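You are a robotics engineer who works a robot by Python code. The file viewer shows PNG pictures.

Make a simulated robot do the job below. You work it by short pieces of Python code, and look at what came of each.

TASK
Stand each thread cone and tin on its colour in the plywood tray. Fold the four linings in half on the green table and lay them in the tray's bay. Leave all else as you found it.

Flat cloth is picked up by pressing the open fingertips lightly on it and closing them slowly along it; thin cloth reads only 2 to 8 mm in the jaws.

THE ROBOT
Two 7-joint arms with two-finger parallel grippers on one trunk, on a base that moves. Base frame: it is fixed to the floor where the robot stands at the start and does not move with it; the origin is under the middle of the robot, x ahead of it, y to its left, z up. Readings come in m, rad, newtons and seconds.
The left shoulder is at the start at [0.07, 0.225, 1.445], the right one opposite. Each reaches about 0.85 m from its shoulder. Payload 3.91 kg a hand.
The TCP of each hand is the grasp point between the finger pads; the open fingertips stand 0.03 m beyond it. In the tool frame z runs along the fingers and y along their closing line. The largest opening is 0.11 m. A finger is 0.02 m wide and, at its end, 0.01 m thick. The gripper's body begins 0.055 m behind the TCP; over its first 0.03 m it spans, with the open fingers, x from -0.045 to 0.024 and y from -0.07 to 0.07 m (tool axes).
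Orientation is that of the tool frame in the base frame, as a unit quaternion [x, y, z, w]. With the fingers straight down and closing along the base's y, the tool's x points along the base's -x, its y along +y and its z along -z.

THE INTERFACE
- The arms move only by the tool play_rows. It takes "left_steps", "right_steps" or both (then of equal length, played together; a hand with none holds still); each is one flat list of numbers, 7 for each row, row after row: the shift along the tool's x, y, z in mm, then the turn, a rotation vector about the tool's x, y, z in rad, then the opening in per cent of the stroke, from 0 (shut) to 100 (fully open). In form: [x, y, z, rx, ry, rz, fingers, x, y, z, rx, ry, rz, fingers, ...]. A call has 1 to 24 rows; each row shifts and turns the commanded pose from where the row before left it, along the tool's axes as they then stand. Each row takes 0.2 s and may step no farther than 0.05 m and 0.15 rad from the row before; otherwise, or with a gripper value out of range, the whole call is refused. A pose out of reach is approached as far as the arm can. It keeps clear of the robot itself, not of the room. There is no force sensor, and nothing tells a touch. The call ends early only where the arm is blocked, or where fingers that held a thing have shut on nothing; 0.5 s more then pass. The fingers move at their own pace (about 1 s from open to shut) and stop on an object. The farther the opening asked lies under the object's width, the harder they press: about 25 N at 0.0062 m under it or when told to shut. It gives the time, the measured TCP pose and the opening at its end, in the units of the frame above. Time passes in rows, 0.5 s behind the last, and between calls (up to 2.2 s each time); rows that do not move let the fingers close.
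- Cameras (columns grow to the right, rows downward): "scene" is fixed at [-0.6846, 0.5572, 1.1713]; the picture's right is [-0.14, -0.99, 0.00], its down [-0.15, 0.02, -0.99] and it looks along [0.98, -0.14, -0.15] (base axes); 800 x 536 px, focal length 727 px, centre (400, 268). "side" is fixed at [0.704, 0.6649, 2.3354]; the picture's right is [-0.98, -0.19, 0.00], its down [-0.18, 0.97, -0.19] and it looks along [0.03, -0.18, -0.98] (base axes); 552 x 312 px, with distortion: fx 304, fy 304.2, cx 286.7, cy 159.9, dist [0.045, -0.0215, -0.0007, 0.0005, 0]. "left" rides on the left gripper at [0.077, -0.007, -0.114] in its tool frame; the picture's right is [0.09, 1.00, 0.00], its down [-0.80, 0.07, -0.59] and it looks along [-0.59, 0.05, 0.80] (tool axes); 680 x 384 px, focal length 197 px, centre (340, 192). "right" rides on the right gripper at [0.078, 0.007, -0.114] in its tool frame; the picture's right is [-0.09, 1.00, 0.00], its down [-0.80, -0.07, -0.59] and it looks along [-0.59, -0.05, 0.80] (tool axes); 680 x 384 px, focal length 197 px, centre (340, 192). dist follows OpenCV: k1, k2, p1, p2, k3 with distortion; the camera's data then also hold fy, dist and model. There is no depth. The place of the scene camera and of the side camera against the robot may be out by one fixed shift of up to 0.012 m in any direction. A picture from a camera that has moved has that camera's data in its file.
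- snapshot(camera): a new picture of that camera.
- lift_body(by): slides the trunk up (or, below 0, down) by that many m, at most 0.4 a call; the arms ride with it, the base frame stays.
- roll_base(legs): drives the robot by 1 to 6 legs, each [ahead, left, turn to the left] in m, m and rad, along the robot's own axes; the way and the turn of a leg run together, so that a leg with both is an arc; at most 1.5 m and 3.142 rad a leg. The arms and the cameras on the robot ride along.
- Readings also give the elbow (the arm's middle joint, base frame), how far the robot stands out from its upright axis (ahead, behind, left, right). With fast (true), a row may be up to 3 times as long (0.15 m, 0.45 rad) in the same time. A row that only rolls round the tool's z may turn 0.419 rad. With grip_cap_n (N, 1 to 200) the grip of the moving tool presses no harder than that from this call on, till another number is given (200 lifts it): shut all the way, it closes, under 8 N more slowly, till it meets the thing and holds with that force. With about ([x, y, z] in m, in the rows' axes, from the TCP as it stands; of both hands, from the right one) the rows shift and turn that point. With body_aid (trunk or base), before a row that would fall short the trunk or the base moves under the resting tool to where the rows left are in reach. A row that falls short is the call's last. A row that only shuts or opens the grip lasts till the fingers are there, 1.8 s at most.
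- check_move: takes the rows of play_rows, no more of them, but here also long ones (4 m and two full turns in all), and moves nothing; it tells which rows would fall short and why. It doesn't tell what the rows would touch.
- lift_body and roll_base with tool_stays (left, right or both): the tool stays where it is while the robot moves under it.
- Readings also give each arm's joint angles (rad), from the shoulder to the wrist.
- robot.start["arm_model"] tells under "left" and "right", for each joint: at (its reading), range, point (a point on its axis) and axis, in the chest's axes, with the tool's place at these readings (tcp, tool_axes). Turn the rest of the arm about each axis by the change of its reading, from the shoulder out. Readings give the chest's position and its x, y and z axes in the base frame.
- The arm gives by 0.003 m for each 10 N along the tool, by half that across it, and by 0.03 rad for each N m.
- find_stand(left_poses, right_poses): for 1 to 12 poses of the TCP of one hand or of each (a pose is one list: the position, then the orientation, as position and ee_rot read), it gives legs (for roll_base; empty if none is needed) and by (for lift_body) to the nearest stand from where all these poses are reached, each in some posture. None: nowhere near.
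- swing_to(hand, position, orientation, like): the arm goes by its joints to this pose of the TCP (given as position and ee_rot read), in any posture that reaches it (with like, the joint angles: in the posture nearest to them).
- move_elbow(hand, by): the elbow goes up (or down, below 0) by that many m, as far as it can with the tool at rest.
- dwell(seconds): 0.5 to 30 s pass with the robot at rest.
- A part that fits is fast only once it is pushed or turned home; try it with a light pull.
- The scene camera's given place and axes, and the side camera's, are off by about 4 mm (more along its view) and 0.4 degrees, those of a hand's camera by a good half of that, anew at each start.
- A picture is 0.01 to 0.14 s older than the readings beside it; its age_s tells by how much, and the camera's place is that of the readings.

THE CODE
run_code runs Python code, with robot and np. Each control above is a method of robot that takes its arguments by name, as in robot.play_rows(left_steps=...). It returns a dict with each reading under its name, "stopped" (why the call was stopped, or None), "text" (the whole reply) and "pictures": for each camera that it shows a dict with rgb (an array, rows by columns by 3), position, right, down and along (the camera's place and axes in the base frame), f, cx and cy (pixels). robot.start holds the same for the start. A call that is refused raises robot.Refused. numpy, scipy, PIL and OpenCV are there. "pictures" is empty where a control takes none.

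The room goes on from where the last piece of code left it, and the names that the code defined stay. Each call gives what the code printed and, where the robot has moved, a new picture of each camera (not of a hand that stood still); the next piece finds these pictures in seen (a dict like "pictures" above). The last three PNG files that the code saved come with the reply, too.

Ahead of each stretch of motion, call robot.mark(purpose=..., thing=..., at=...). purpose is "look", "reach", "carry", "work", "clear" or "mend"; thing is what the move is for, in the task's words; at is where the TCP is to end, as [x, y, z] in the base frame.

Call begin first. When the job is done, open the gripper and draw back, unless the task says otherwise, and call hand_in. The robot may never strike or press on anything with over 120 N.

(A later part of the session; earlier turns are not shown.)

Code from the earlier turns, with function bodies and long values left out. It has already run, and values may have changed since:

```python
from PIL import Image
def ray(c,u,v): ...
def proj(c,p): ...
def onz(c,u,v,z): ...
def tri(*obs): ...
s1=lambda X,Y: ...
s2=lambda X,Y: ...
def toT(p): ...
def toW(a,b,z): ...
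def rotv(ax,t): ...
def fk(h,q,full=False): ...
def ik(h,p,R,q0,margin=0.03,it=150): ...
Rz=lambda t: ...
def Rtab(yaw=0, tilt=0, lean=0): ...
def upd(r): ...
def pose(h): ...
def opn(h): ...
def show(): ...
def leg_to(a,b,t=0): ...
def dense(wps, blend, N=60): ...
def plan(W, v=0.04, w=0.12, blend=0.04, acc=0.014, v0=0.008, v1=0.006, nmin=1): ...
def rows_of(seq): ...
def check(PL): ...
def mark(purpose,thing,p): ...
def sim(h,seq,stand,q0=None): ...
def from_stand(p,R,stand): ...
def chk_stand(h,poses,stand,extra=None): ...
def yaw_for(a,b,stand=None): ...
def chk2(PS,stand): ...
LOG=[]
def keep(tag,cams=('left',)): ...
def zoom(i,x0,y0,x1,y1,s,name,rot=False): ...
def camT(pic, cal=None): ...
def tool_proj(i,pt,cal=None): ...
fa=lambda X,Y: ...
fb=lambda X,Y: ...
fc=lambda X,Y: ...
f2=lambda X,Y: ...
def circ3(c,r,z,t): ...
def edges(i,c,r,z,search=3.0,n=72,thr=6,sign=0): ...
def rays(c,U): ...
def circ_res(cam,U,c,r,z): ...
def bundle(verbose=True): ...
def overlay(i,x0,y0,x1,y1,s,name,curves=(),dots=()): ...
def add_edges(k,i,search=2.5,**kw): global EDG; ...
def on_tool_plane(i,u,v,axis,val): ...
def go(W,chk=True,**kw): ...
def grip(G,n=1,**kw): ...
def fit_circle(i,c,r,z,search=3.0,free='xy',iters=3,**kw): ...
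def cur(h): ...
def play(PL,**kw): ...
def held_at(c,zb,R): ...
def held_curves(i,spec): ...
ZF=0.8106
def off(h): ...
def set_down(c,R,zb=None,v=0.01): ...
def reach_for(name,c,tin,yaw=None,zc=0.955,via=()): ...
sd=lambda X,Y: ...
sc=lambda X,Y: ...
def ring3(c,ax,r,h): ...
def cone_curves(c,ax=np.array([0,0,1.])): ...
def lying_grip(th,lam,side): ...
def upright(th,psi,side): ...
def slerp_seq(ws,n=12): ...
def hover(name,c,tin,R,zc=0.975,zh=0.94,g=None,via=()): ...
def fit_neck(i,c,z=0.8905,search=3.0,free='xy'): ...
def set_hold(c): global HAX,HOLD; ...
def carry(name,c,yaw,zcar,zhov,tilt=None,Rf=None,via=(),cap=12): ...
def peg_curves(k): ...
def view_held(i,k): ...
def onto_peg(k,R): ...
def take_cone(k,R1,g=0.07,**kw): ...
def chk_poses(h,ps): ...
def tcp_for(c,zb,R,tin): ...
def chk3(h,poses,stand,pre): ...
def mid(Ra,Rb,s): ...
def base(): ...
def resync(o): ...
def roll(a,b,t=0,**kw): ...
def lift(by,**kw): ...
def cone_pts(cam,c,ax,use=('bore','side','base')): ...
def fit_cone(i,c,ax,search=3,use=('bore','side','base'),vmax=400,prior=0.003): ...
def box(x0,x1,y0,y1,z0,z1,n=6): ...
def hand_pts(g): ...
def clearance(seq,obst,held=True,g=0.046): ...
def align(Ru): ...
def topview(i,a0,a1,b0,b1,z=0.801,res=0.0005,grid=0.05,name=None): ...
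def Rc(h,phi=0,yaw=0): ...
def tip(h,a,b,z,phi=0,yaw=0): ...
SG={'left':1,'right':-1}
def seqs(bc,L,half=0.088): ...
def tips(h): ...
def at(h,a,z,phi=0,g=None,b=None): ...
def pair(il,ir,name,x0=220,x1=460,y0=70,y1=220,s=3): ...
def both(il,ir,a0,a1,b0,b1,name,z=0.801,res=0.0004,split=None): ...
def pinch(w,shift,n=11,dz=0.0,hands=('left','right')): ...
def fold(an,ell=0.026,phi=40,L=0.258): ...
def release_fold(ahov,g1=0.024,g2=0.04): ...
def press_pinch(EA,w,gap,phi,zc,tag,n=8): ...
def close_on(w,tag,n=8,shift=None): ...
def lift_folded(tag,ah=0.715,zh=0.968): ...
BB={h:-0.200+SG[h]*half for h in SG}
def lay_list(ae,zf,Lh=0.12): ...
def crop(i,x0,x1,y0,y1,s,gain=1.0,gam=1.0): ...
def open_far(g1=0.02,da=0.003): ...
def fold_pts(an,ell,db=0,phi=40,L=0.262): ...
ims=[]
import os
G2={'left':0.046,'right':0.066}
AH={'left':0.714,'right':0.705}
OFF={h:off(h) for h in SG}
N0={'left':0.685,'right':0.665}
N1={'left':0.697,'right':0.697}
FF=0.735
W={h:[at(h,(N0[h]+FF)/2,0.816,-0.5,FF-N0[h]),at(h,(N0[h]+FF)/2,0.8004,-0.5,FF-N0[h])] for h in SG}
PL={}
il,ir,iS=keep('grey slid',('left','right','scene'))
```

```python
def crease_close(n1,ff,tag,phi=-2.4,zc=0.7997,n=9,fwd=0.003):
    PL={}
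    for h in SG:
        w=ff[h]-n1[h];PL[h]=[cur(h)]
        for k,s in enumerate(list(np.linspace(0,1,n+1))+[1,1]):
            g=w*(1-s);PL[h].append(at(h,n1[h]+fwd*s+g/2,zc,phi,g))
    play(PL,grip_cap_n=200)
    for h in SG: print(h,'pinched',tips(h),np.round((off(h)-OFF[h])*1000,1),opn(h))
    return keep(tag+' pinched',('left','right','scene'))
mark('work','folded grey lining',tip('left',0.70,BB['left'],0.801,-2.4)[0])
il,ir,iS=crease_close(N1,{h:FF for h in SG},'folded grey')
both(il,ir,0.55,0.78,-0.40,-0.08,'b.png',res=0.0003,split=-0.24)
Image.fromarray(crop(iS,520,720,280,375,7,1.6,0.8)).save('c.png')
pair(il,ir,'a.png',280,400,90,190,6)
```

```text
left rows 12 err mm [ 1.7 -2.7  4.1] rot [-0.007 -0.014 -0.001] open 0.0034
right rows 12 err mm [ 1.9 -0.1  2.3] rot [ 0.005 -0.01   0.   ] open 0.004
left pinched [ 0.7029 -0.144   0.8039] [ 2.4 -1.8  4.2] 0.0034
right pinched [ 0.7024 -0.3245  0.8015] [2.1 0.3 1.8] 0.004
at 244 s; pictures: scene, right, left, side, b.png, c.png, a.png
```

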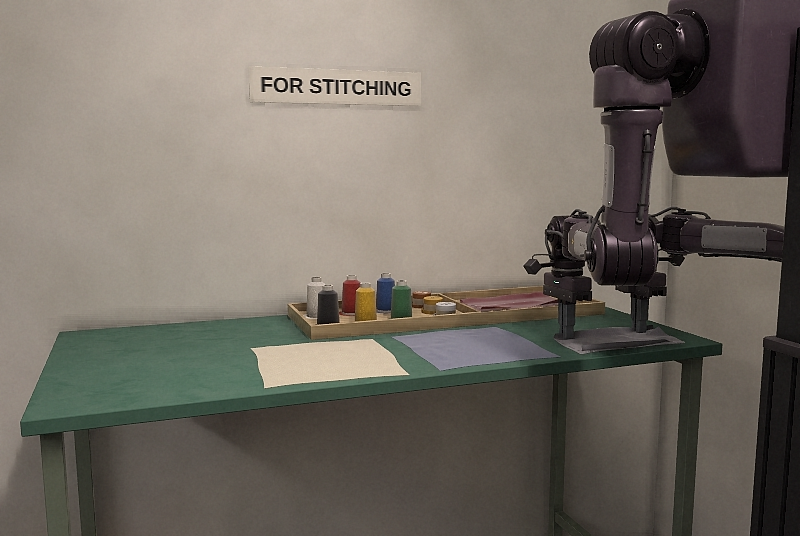

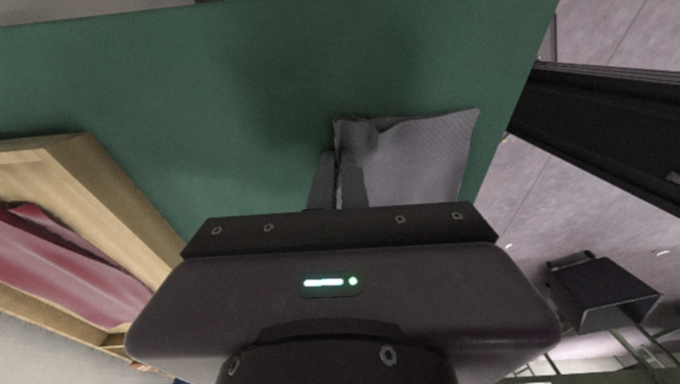

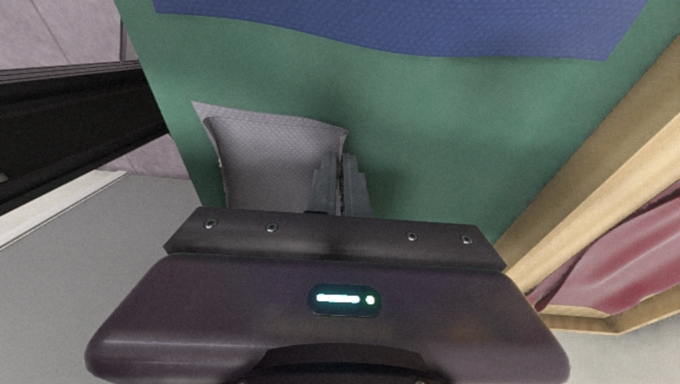

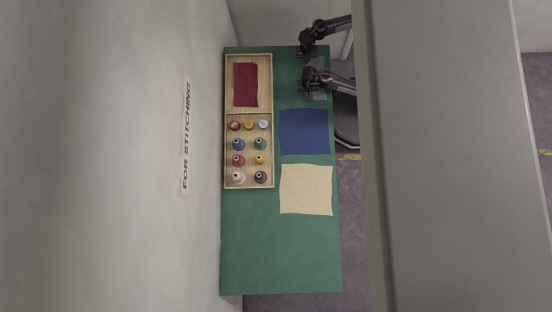

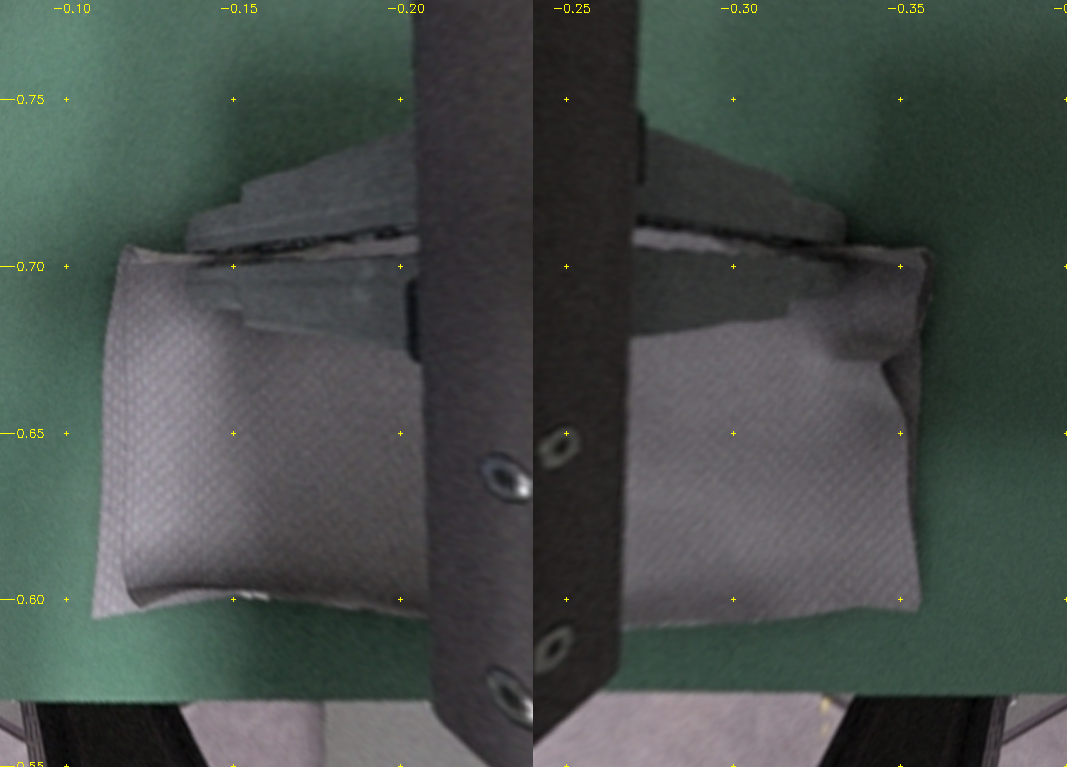

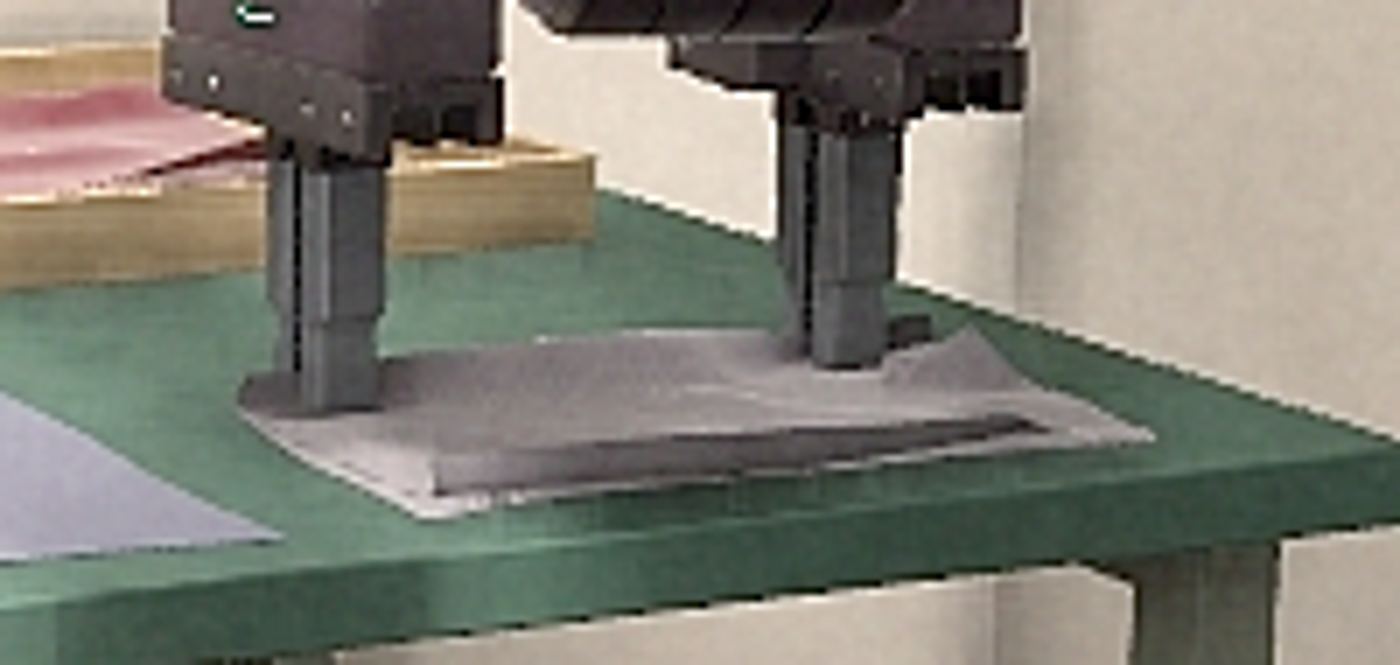

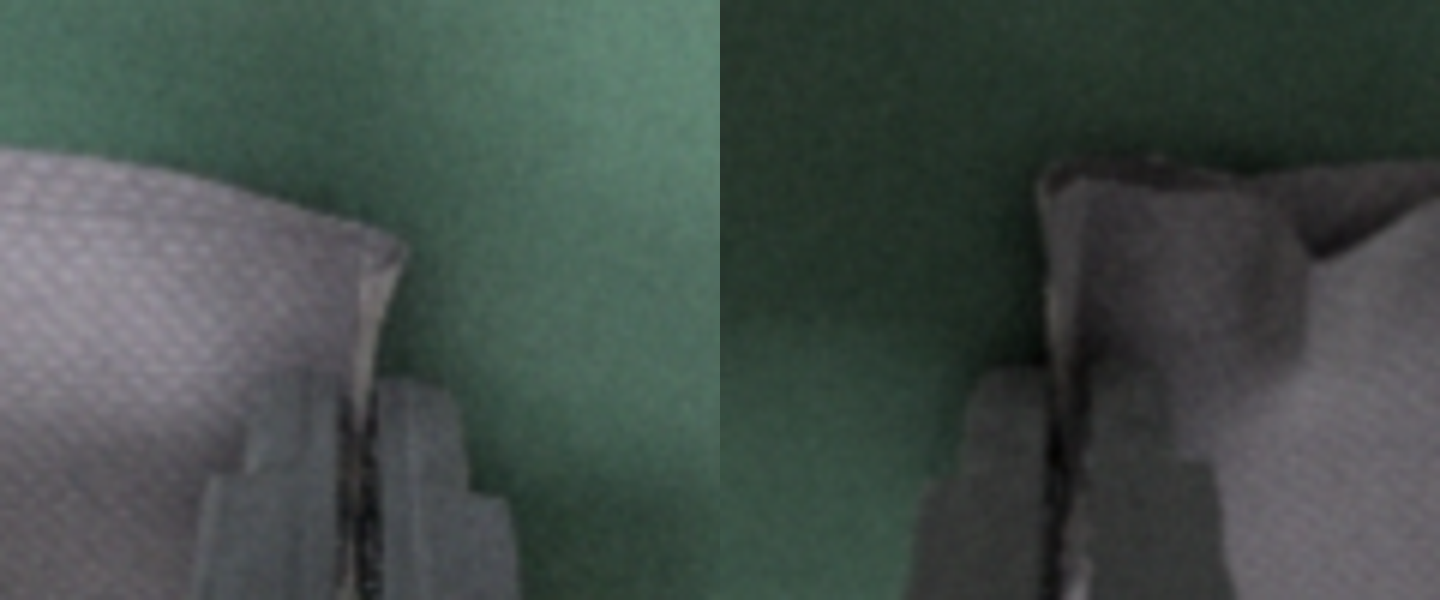

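```python
SB=(0.372,-0.135,0)
def lift_to_bay(tag,ah=0.80,zh=0.972,db=0):
    mark('carry',tag,tip('left',1.06,-0.109,0.827,24)[0])
    W={}
    for h in SG:
        a0=tips(h)[0];W[h]=[at(h,a0-0.003,0.83,0),at(h,a0-0.022,0.895,12),at(h,a0-0.015,0.945,21),at(h,ah,zh,26,b=BB[h]+db)]
    go(W,v=[0.012,0.022,0.026,0.026],blend=0.025,acc=0.006,v0=0.005,v1=0.004);show()
    return keep(tag+' hanging',('left','right','scene','side'))
b0=base();dbh=(-0.20-SB[1])-((BB['left']+BB['right'])/2-b0[1]);print(dbh)
il,ir,iS,iD=lift_to_bay('folded grey lining',ah=0.80,db=dbh)
pair(il,ir,'a.png',220,460,20,220,4)
Image.fromarray(crop(iS,520,720,220,360,7,1.6,0.8)).save('c.png')
```

```text
-0.06740045585427637
left rows 15 err mm [-0.9 -1.1  0.1] rot [-0.005  0.003 -0.005] open 0.0023
right rows 15 err mm [ 0.3 -0.7 -0.1] rot [-0.004  0.001  0.005] open 0.0025
left [ 0.7866 -0.2096  0.9992] z [ 0.436  -0.0071 -0.8999] y [ 0.9    -0.0025  0.436 ] open 0.0023 q [ 0.3   0.14 -0.69  1.84  0.14 -1.63 -1.01] elb [0.4486 0.017  1.044 ]
right [ 0.7874 -0.3927  0.9984] z [ 0.4377 -0.0009 -0.8991] y [-0.8991 -0.0063 -0.4377] open 0.0025 q [ 0.08  0.03 -0.11  1.98 -0.51 -1.6  -0.96] elb [ 0.3864 -0.4668  1.028 ]
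base [ 0.2792 -0.2358 -0.0041] chest z 1.3252 stopped None t 247.3
at 248 s; pictures: scene, right, left, side, a.png, c.png
```

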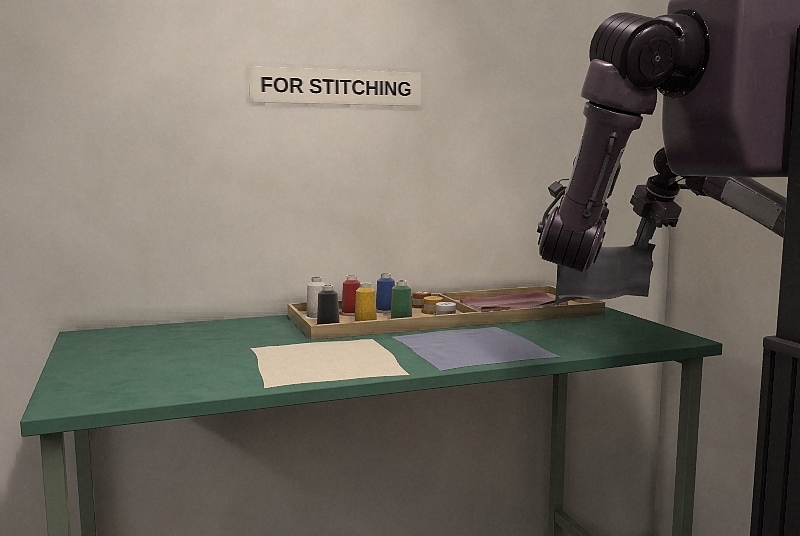

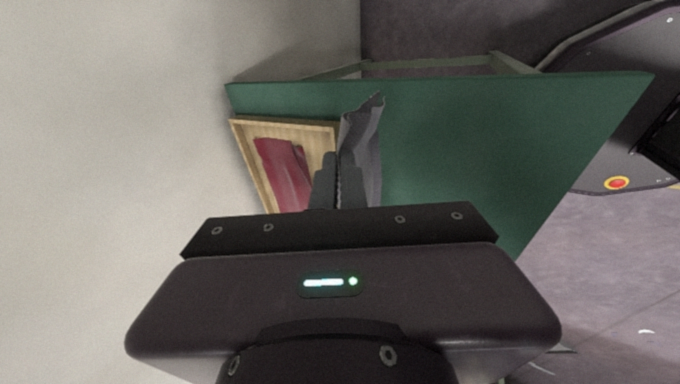

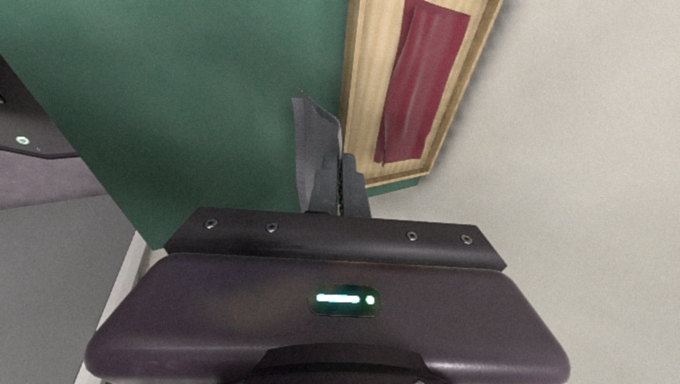

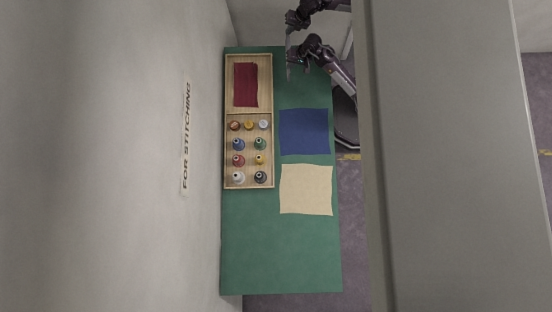

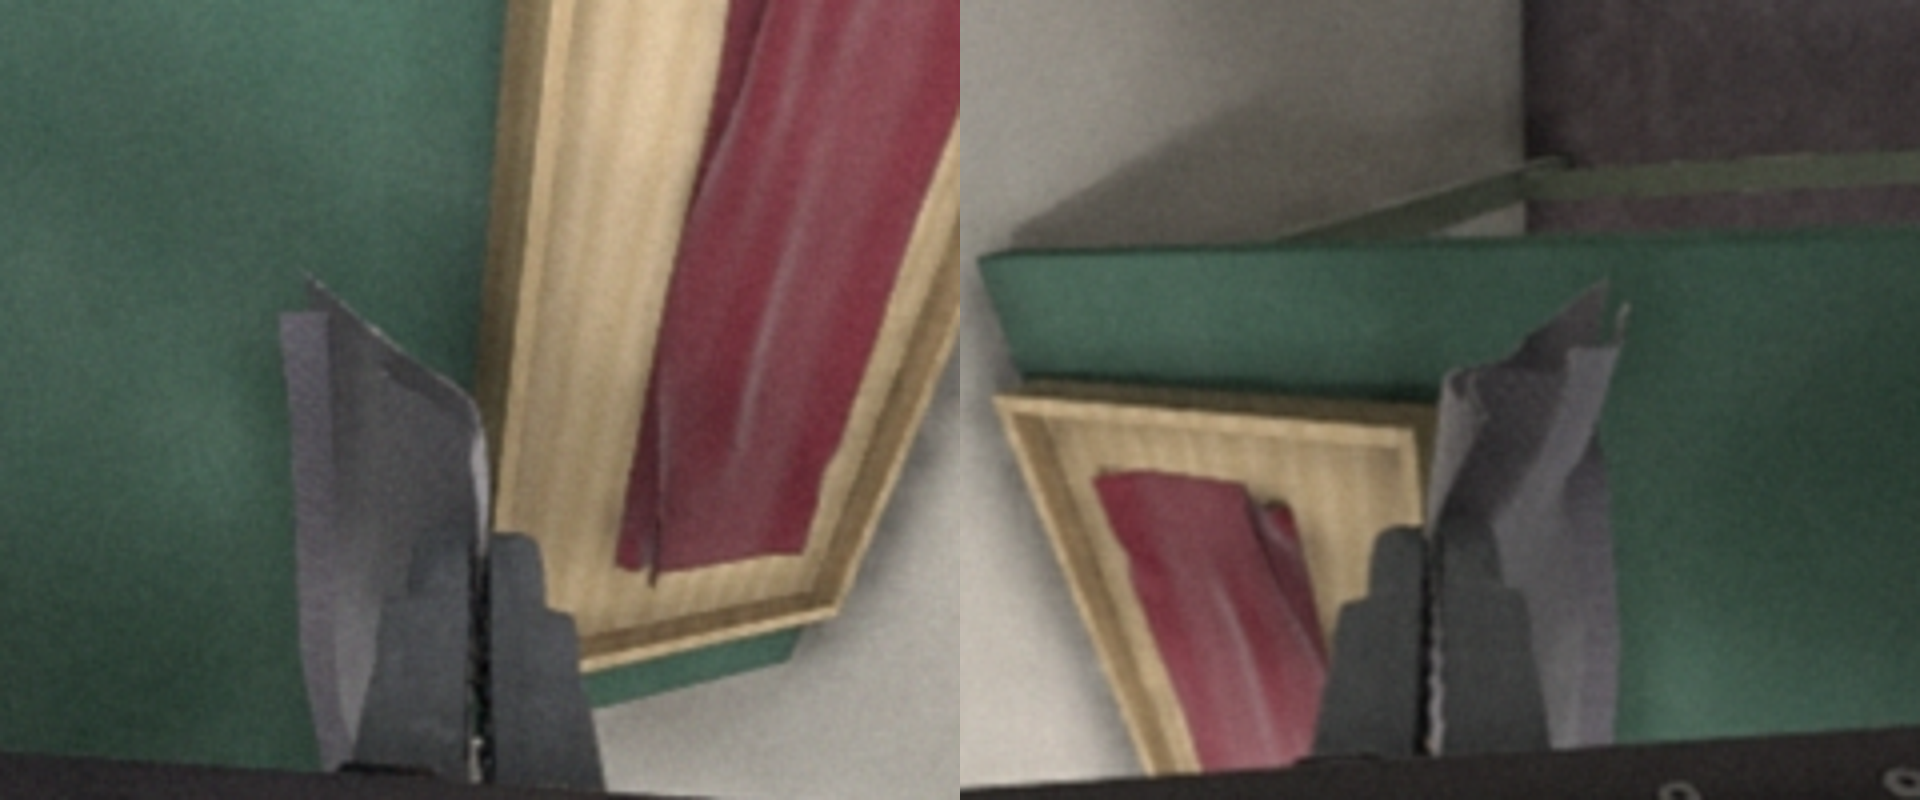

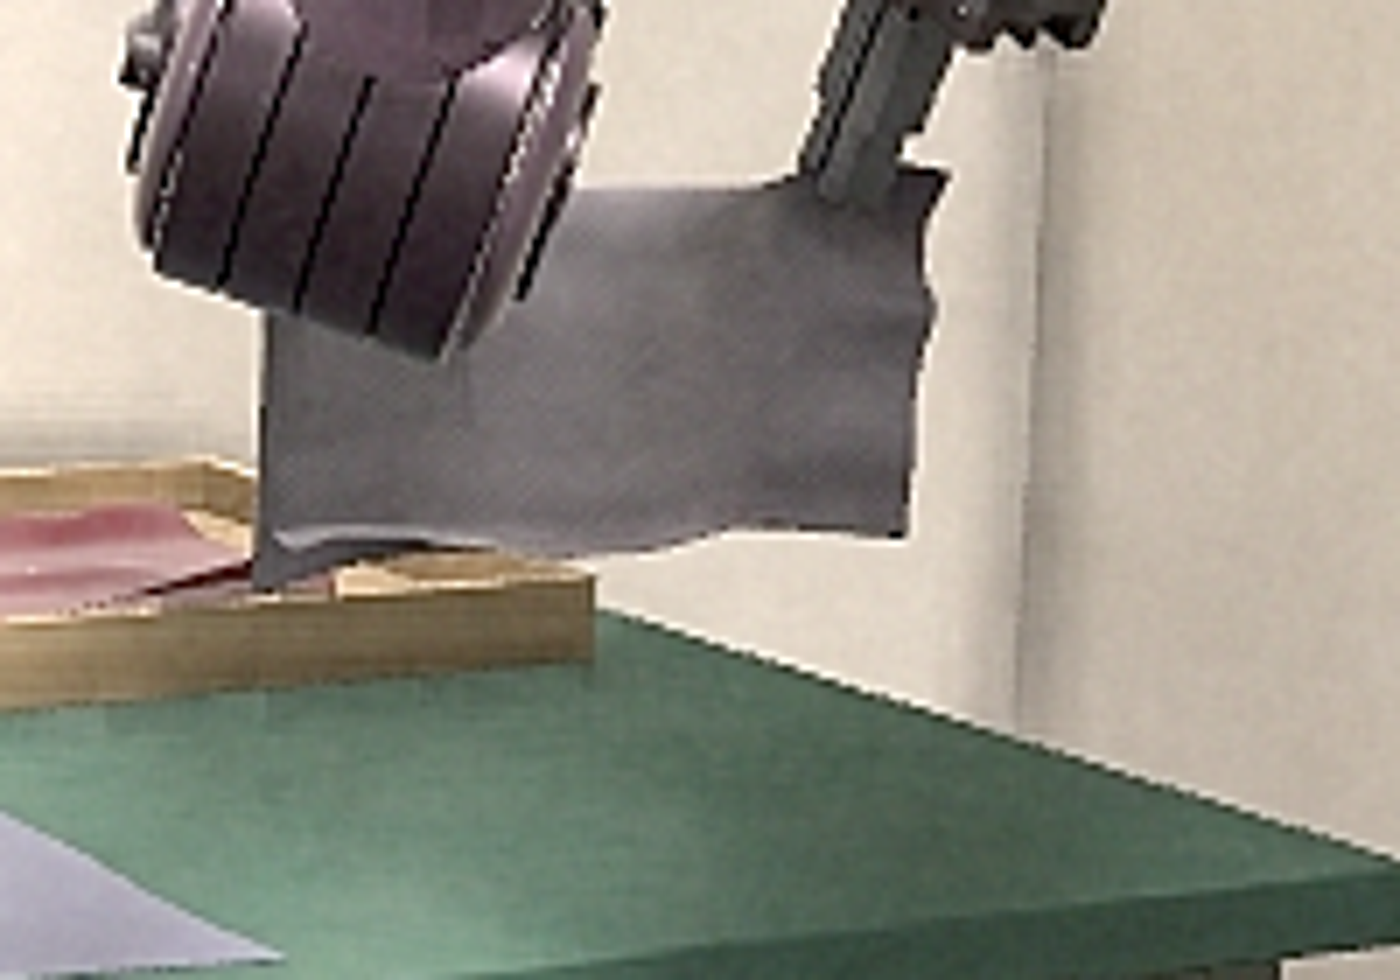

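```python
cl,cr,cs=camT(LOG[il]),camT(LOG[ir]),camT(LOG[iS])
print('left far-layer corner',tri((cl,296.75,88),(cs,556,304.6)))
print('right corner',tri((cr,387,95.75),(cs,649.3,296.9)))
print('right far corner',tri((cr,381.5,90),(cs,647,295.5)))
for h in SG: print(h,tips(h))
half=(BB['left']-BB['right'])/2
roll(*SB)
BB.update(left=-0.20+half,right=-0.20-half);OFF={h:off(h) for h in SG}
for h in SG: print(h,tips(h),OFF[h])
```

```text
left far-layer corner (array([ 0.7989, -0.1768,  0.8547]), [0.0005, 0.0005])
right corner (array([ 0.7931, -0.42  ,  0.8573]), [0.0011, 0.0011])
right far corner (array([ 0.8017, -0.4239,  0.8577]), [0.0018, 0.0018])
left [ 0.7997 -0.2098  0.9722]
right [ 0.8005 -0.3927  0.9714]
rolled [ 0.3721 -0.1337  0.0011] None
left [ 0.8928 -0.1048  0.9722] [-0.0009 -0.0011  0.0001]
right [ 0.8945 -0.2874  0.9716] [ 0.0003 -0.0007 -0.0001]
at 250 s; pictures: scene, right, left, side
```

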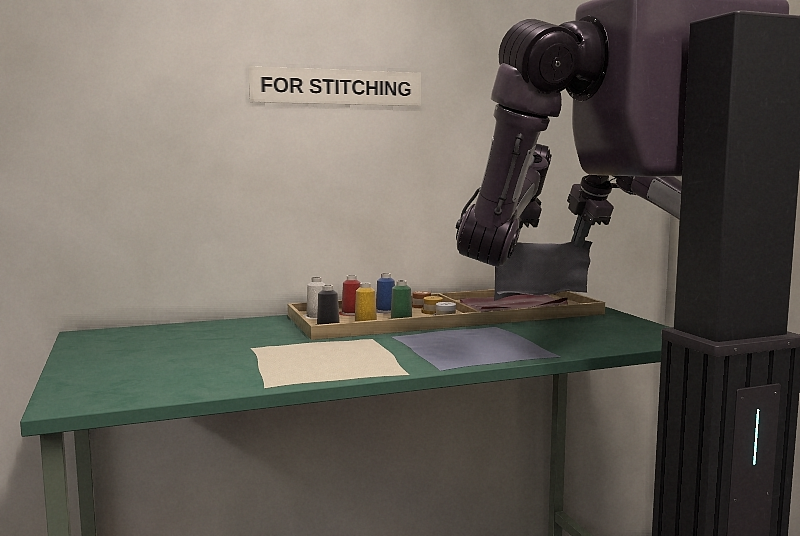

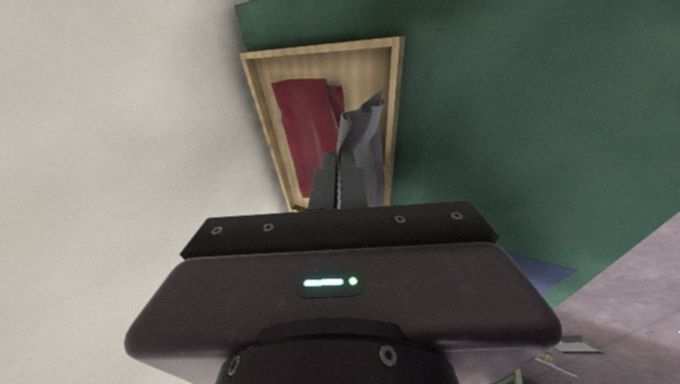

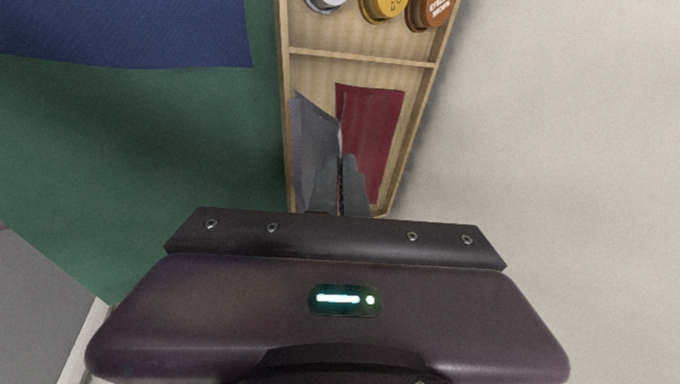

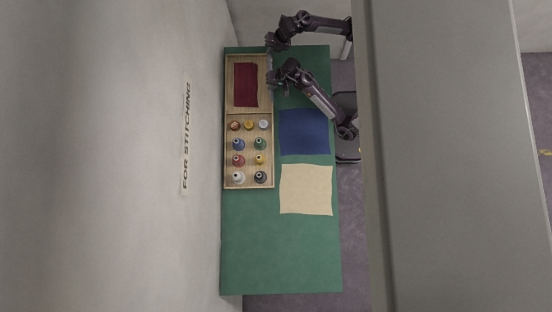

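```python
def lay(ae,ztop,Lh=0.117):
    P=[(ae-0.018,ZF+Lh+0.016,27),(ae+0.006,ZF+Lh-0.002,27),(ae+0.034,ZF+Lh-0.022,27),(ae+0.5*Lh+0.012,ZF+0.56*Lh+(ztop-ZF)*0.3,26),(ae+Lh-0.012,ztop+0.030,25),(ae+Lh+0.005,ztop+0.012,24)]
    print(np.round(P,4))
    go({h:[at(h,*p) for p in P] for h in SG},v=[0.022,0.016,0.016,0.016,0.016,0.012],blend=0.02,acc=0.005,v0=0.005,v1=0.003)
    show()
lay(0.94,ZF+0.006)
il,ir,iS,iD=keep('grey laid',('left','right','scene','side'))
pair(il,ir,'a.png',160,500,80,220,3)
both(il,ir,0.87,1.14,-0.38,-0.02,'b.png',z=ZF+0.006,res=0.0004)
Image.fromarray(crop(iS,450,590,275,325,11,1.6,0.8)).save('c.png')
```

```text
[[ 0.922   0.9436 27.    ]
 [ 0.946   0.9256 27.    ]
 [ 0.974   0.9056 27.    ]
 [ 1.0105  0.8779 26.    ]
 [ 1.045   0.8466 25.    ]
 [ 1.062   0.8286 24.    ]]
left rows 16 err mm [-0.1 -0.5 -0. ] rot [-0.    -0.004 -0.002] open 0.0023
right rows 16 err mm [ 0.7 -1.7 -0.4] rot [-0.    -0.004 -0.002] open 0.0025
left [ 1.0506 -0.108   0.8559] z [ 0.4102 -0.0009 -0.912 ] y [ 0.912  -0.0017  0.4102] open 0.0023 q [ 0.74 -0.16 -0.48  0.66 -0.01 -1.   -1.05] elb [0.6478 0.0345 1.118 ]
right [ 1.0502 -0.2925  0.8557] z [ 0.4102 -0.0009 -0.912 ] y [-0.912   0.0017 -0.4102] open 0.0025 q [ 0.62  0.1  -0.35  0.9  -0.31 -1.03 -0.97] elb [ 0.6266 -0.3824  1.093 ]
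base [ 0.3739 -0.1345  0.0009] chest z 1.3252 stopped None t 255.8
at 256 s; pictures: scene, right, left, side, b.png, c.png
```

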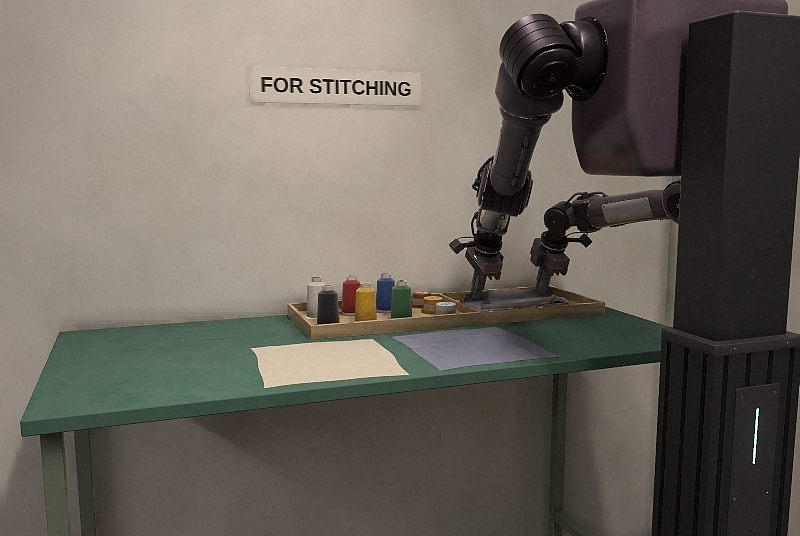

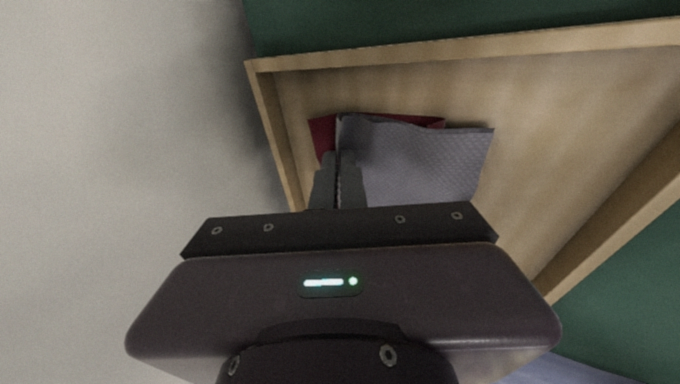

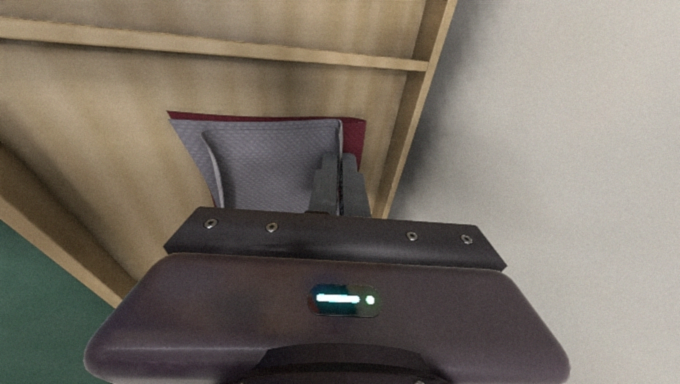

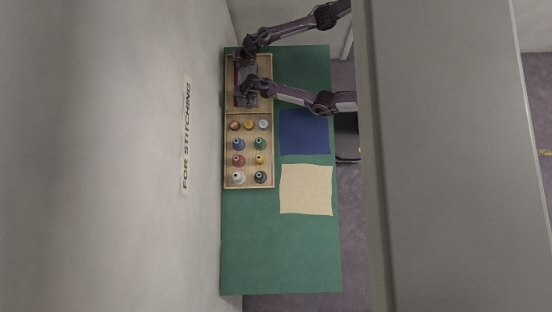

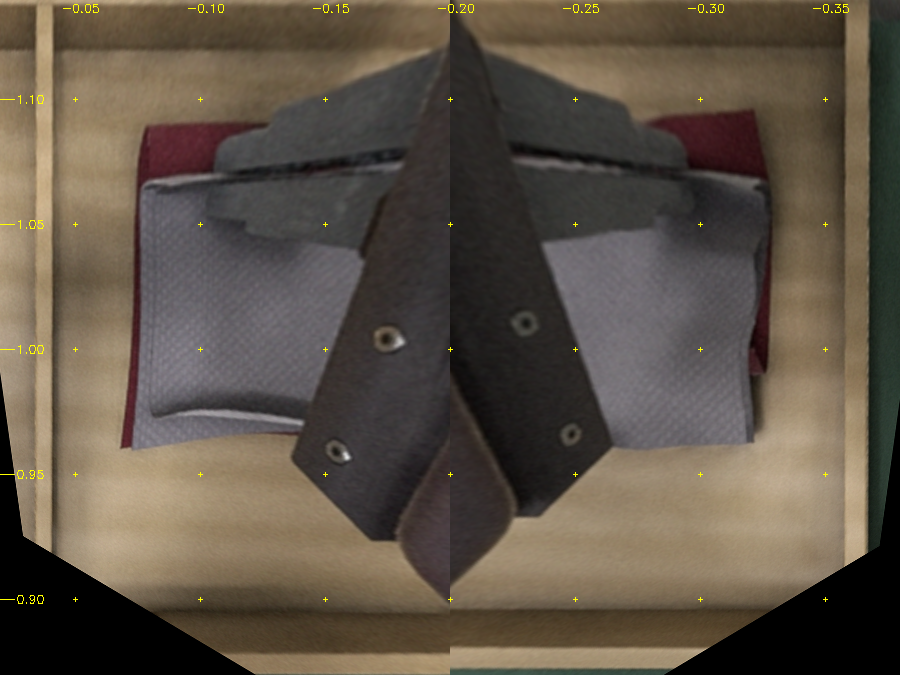

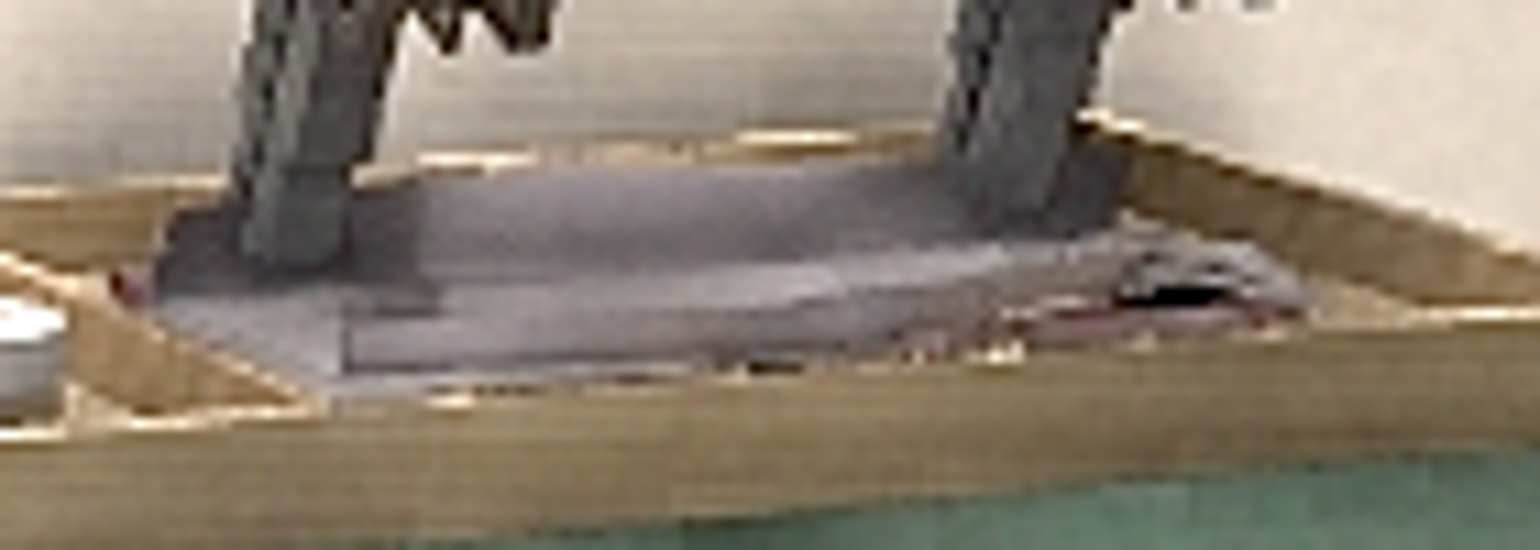

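```python
mark('clear','folded grey lining',tip('left',0.92,-0.044,0.875,0)[0])
open_far()
il,ir,iS,iD=keep('grey released',('left','right','scene','side'))
pair(il,ir,'a.png',160,500,80,220,3)
Image.fromarray(crop(iS,450,590,275,325,11,1.6,0.8)).save('c.png')
```

```text
every row is in reach
left rows 3 err mm [-0.2 -0.9  0.3] rot [ 0.001 -0.003 -0.002] open 0.0203
right rows 3 err mm [ 0.9 -1.5  0.4] rot [-0.    -0.004 -0.002] open 0.0203
at 258 s; pictures: scene, right, left, side, c.png
```

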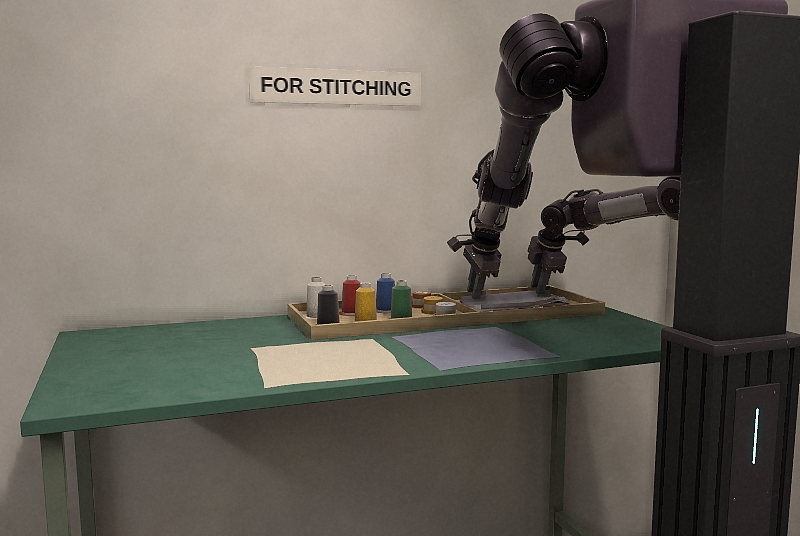

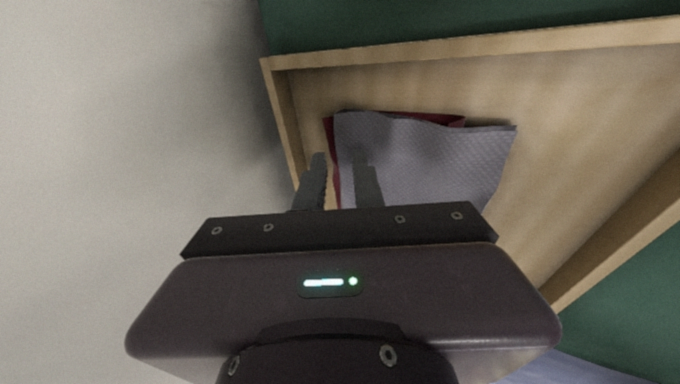

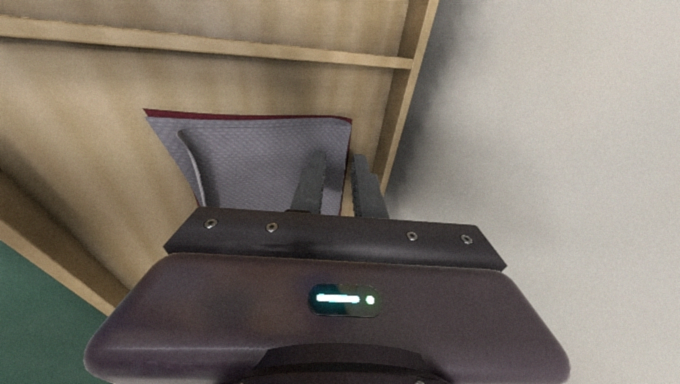

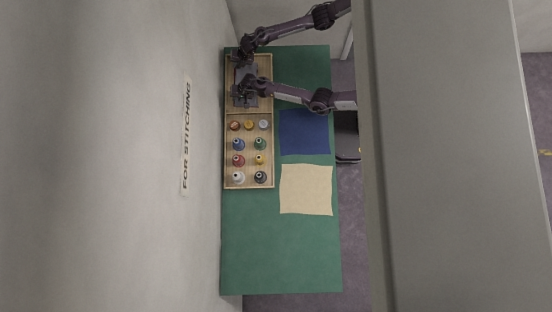

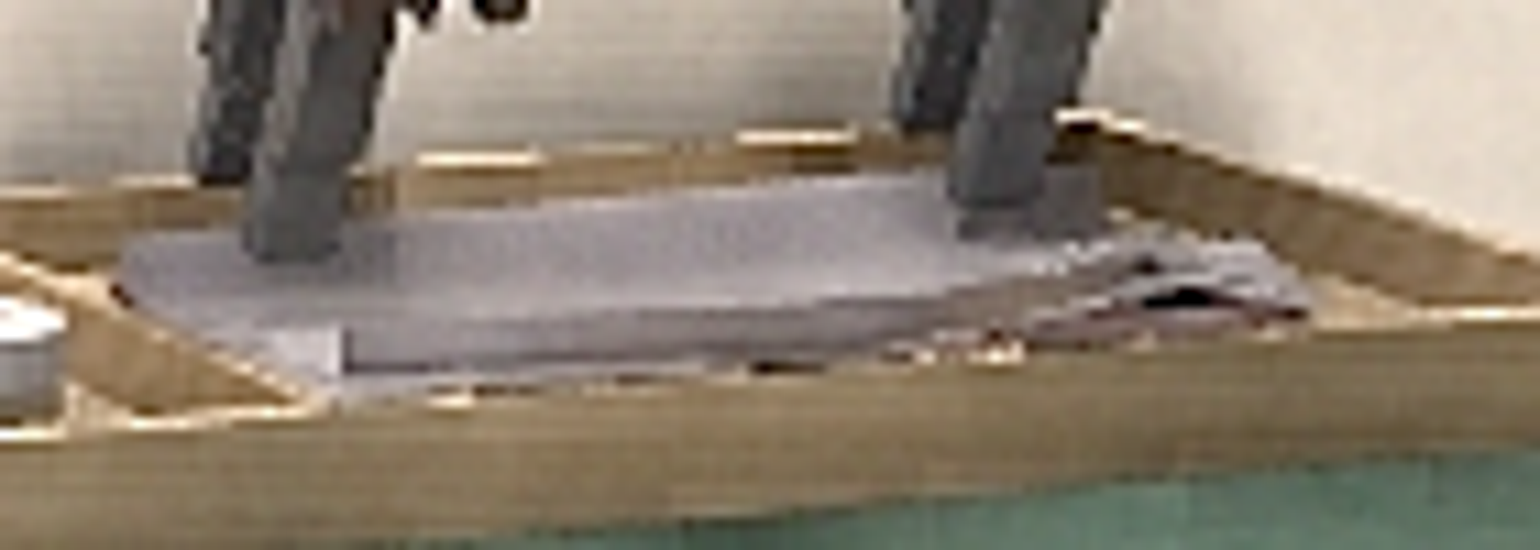

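```python
def to_next(C,SF,tag,prev,arel=0.55):
    bc=(C['FL'][1]+C['FR'][1])/2; half=(C['FL'][1]-C['FR'][1])/2-0.033
    b0=base(); db=b0[1]-SF[1]; BN={'left':bc+half,'right':bc-half}; ae=b0[0]+arel
    mark('clear',prev,tip('left',ae,BN['left']+db,0.878,0)[0])
    W={h:[at(h,1.066,tips(h)[2]+0.036,22,0.024),at(h,1.0,0.894,10,0.03,b=(BB[h]+BN[h]+db)/2),at(h,ae,0.878,-1.5,0.036,b=BN[h]+db)] for h in SG}
    go(W,v=[0.018,0.03,0.03],blend=0.03,acc=0.008,v0=0.006)
    return BN,keep(prev+' in bay',('left','right','scene','side'))
def hover_edge(BN,SF,ah,tag):
    mark('reach',tag,tip('left',ah,BN['left'],0.801,-1.5)[0])
    roll(*SF);BB.update(BN);OFF.update({h:off(h) for h in SG})
    for h in SG: print(h,tips(h),OFF[h])
    go({h:[at(h,ah,0.842,-1.5,0.036)] for h in SG},v=0.014,acc=0.006,v0=0.005,v1=0.003)
    OFF.update({h:off(h) for h in SG});show()
    return keep(tag+' hover',('left','right'))
BLUE=dict(NL=(0.591,0.186),NR=(0.5935,-0.061),FL=(0.8485,0.188),FR=(0.852,-0.058))
SF=(0.28,0.064,0)
BN,(il,ir,iS,iD)=to_next(BLUE,SF,'blue lining','folded grey lining')
both(il,ir,0.87,1.14,-0.38,-0.02,'c.png',z=ZF+0.006,res=0.0004,split=-0.19)
il,ir=hover_edge(BN,SF,0.84,'blue lining')
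both(il,ir,0.56,0.90,-0.10,0.22,'b.png',res=0.0004,split=0.064)
both(il,ir,0.81,0.90,-0.085,0.215,'a.png',res=0.0002,split=0.064)
```

```text
left rows 10 err mm [-0.8  0.2  0.9] rot [-0.    -0.003 -0.001] open 0.0353
right rows 10 err mm [ 1.2 -0.7  0.2] rot [-0.001  0.001 -0.001] open 0.0353
rolled [ 0.2786  0.0623 -0.0007] None
left [0.8301 0.1522 0.8787] [-0.0008  0.0002  0.0009]
right [ 0.8298 -0.0283  0.8783] [ 0.0012 -0.0007  0.0002]
left rows 4 err mm [-0.6 -0.3  1. ] rot [ 0.001 -0.002 -0.002] open 0.0353
right rows 4 err mm [ 1.8 -1.3 -0.1] rot [-0.001  0.001 -0.002] open 0.0353
left [0.8409 0.1545 0.8721] z [-0.0241  0.0012 -0.9997] y [ 0.9997 -0.0022 -0.0241] open 0.0353 q [ 0.46 -0.12 -0.18  1.14 -0.24 -1.64 -1.12] elb [0.4944 0.2485 1.068 ]
right [ 0.8415 -0.0255  0.8717] z [-0.0272 -0.0013 -0.9996] y [-0.9996  0.0023  0.0272] open 0.0353 q [ 0.5  -0.12 -0.15  1.08 -0.52 -1.63 -0.87] elb [ 0.5038 -0.1258  1.074 ]
base [ 0.2793  0.0619 -0.0009] chest z 1.3252 stopped None t 264.2
at 264 s; pictures: scene, right, left, side, c.png, b.png, a.png
```

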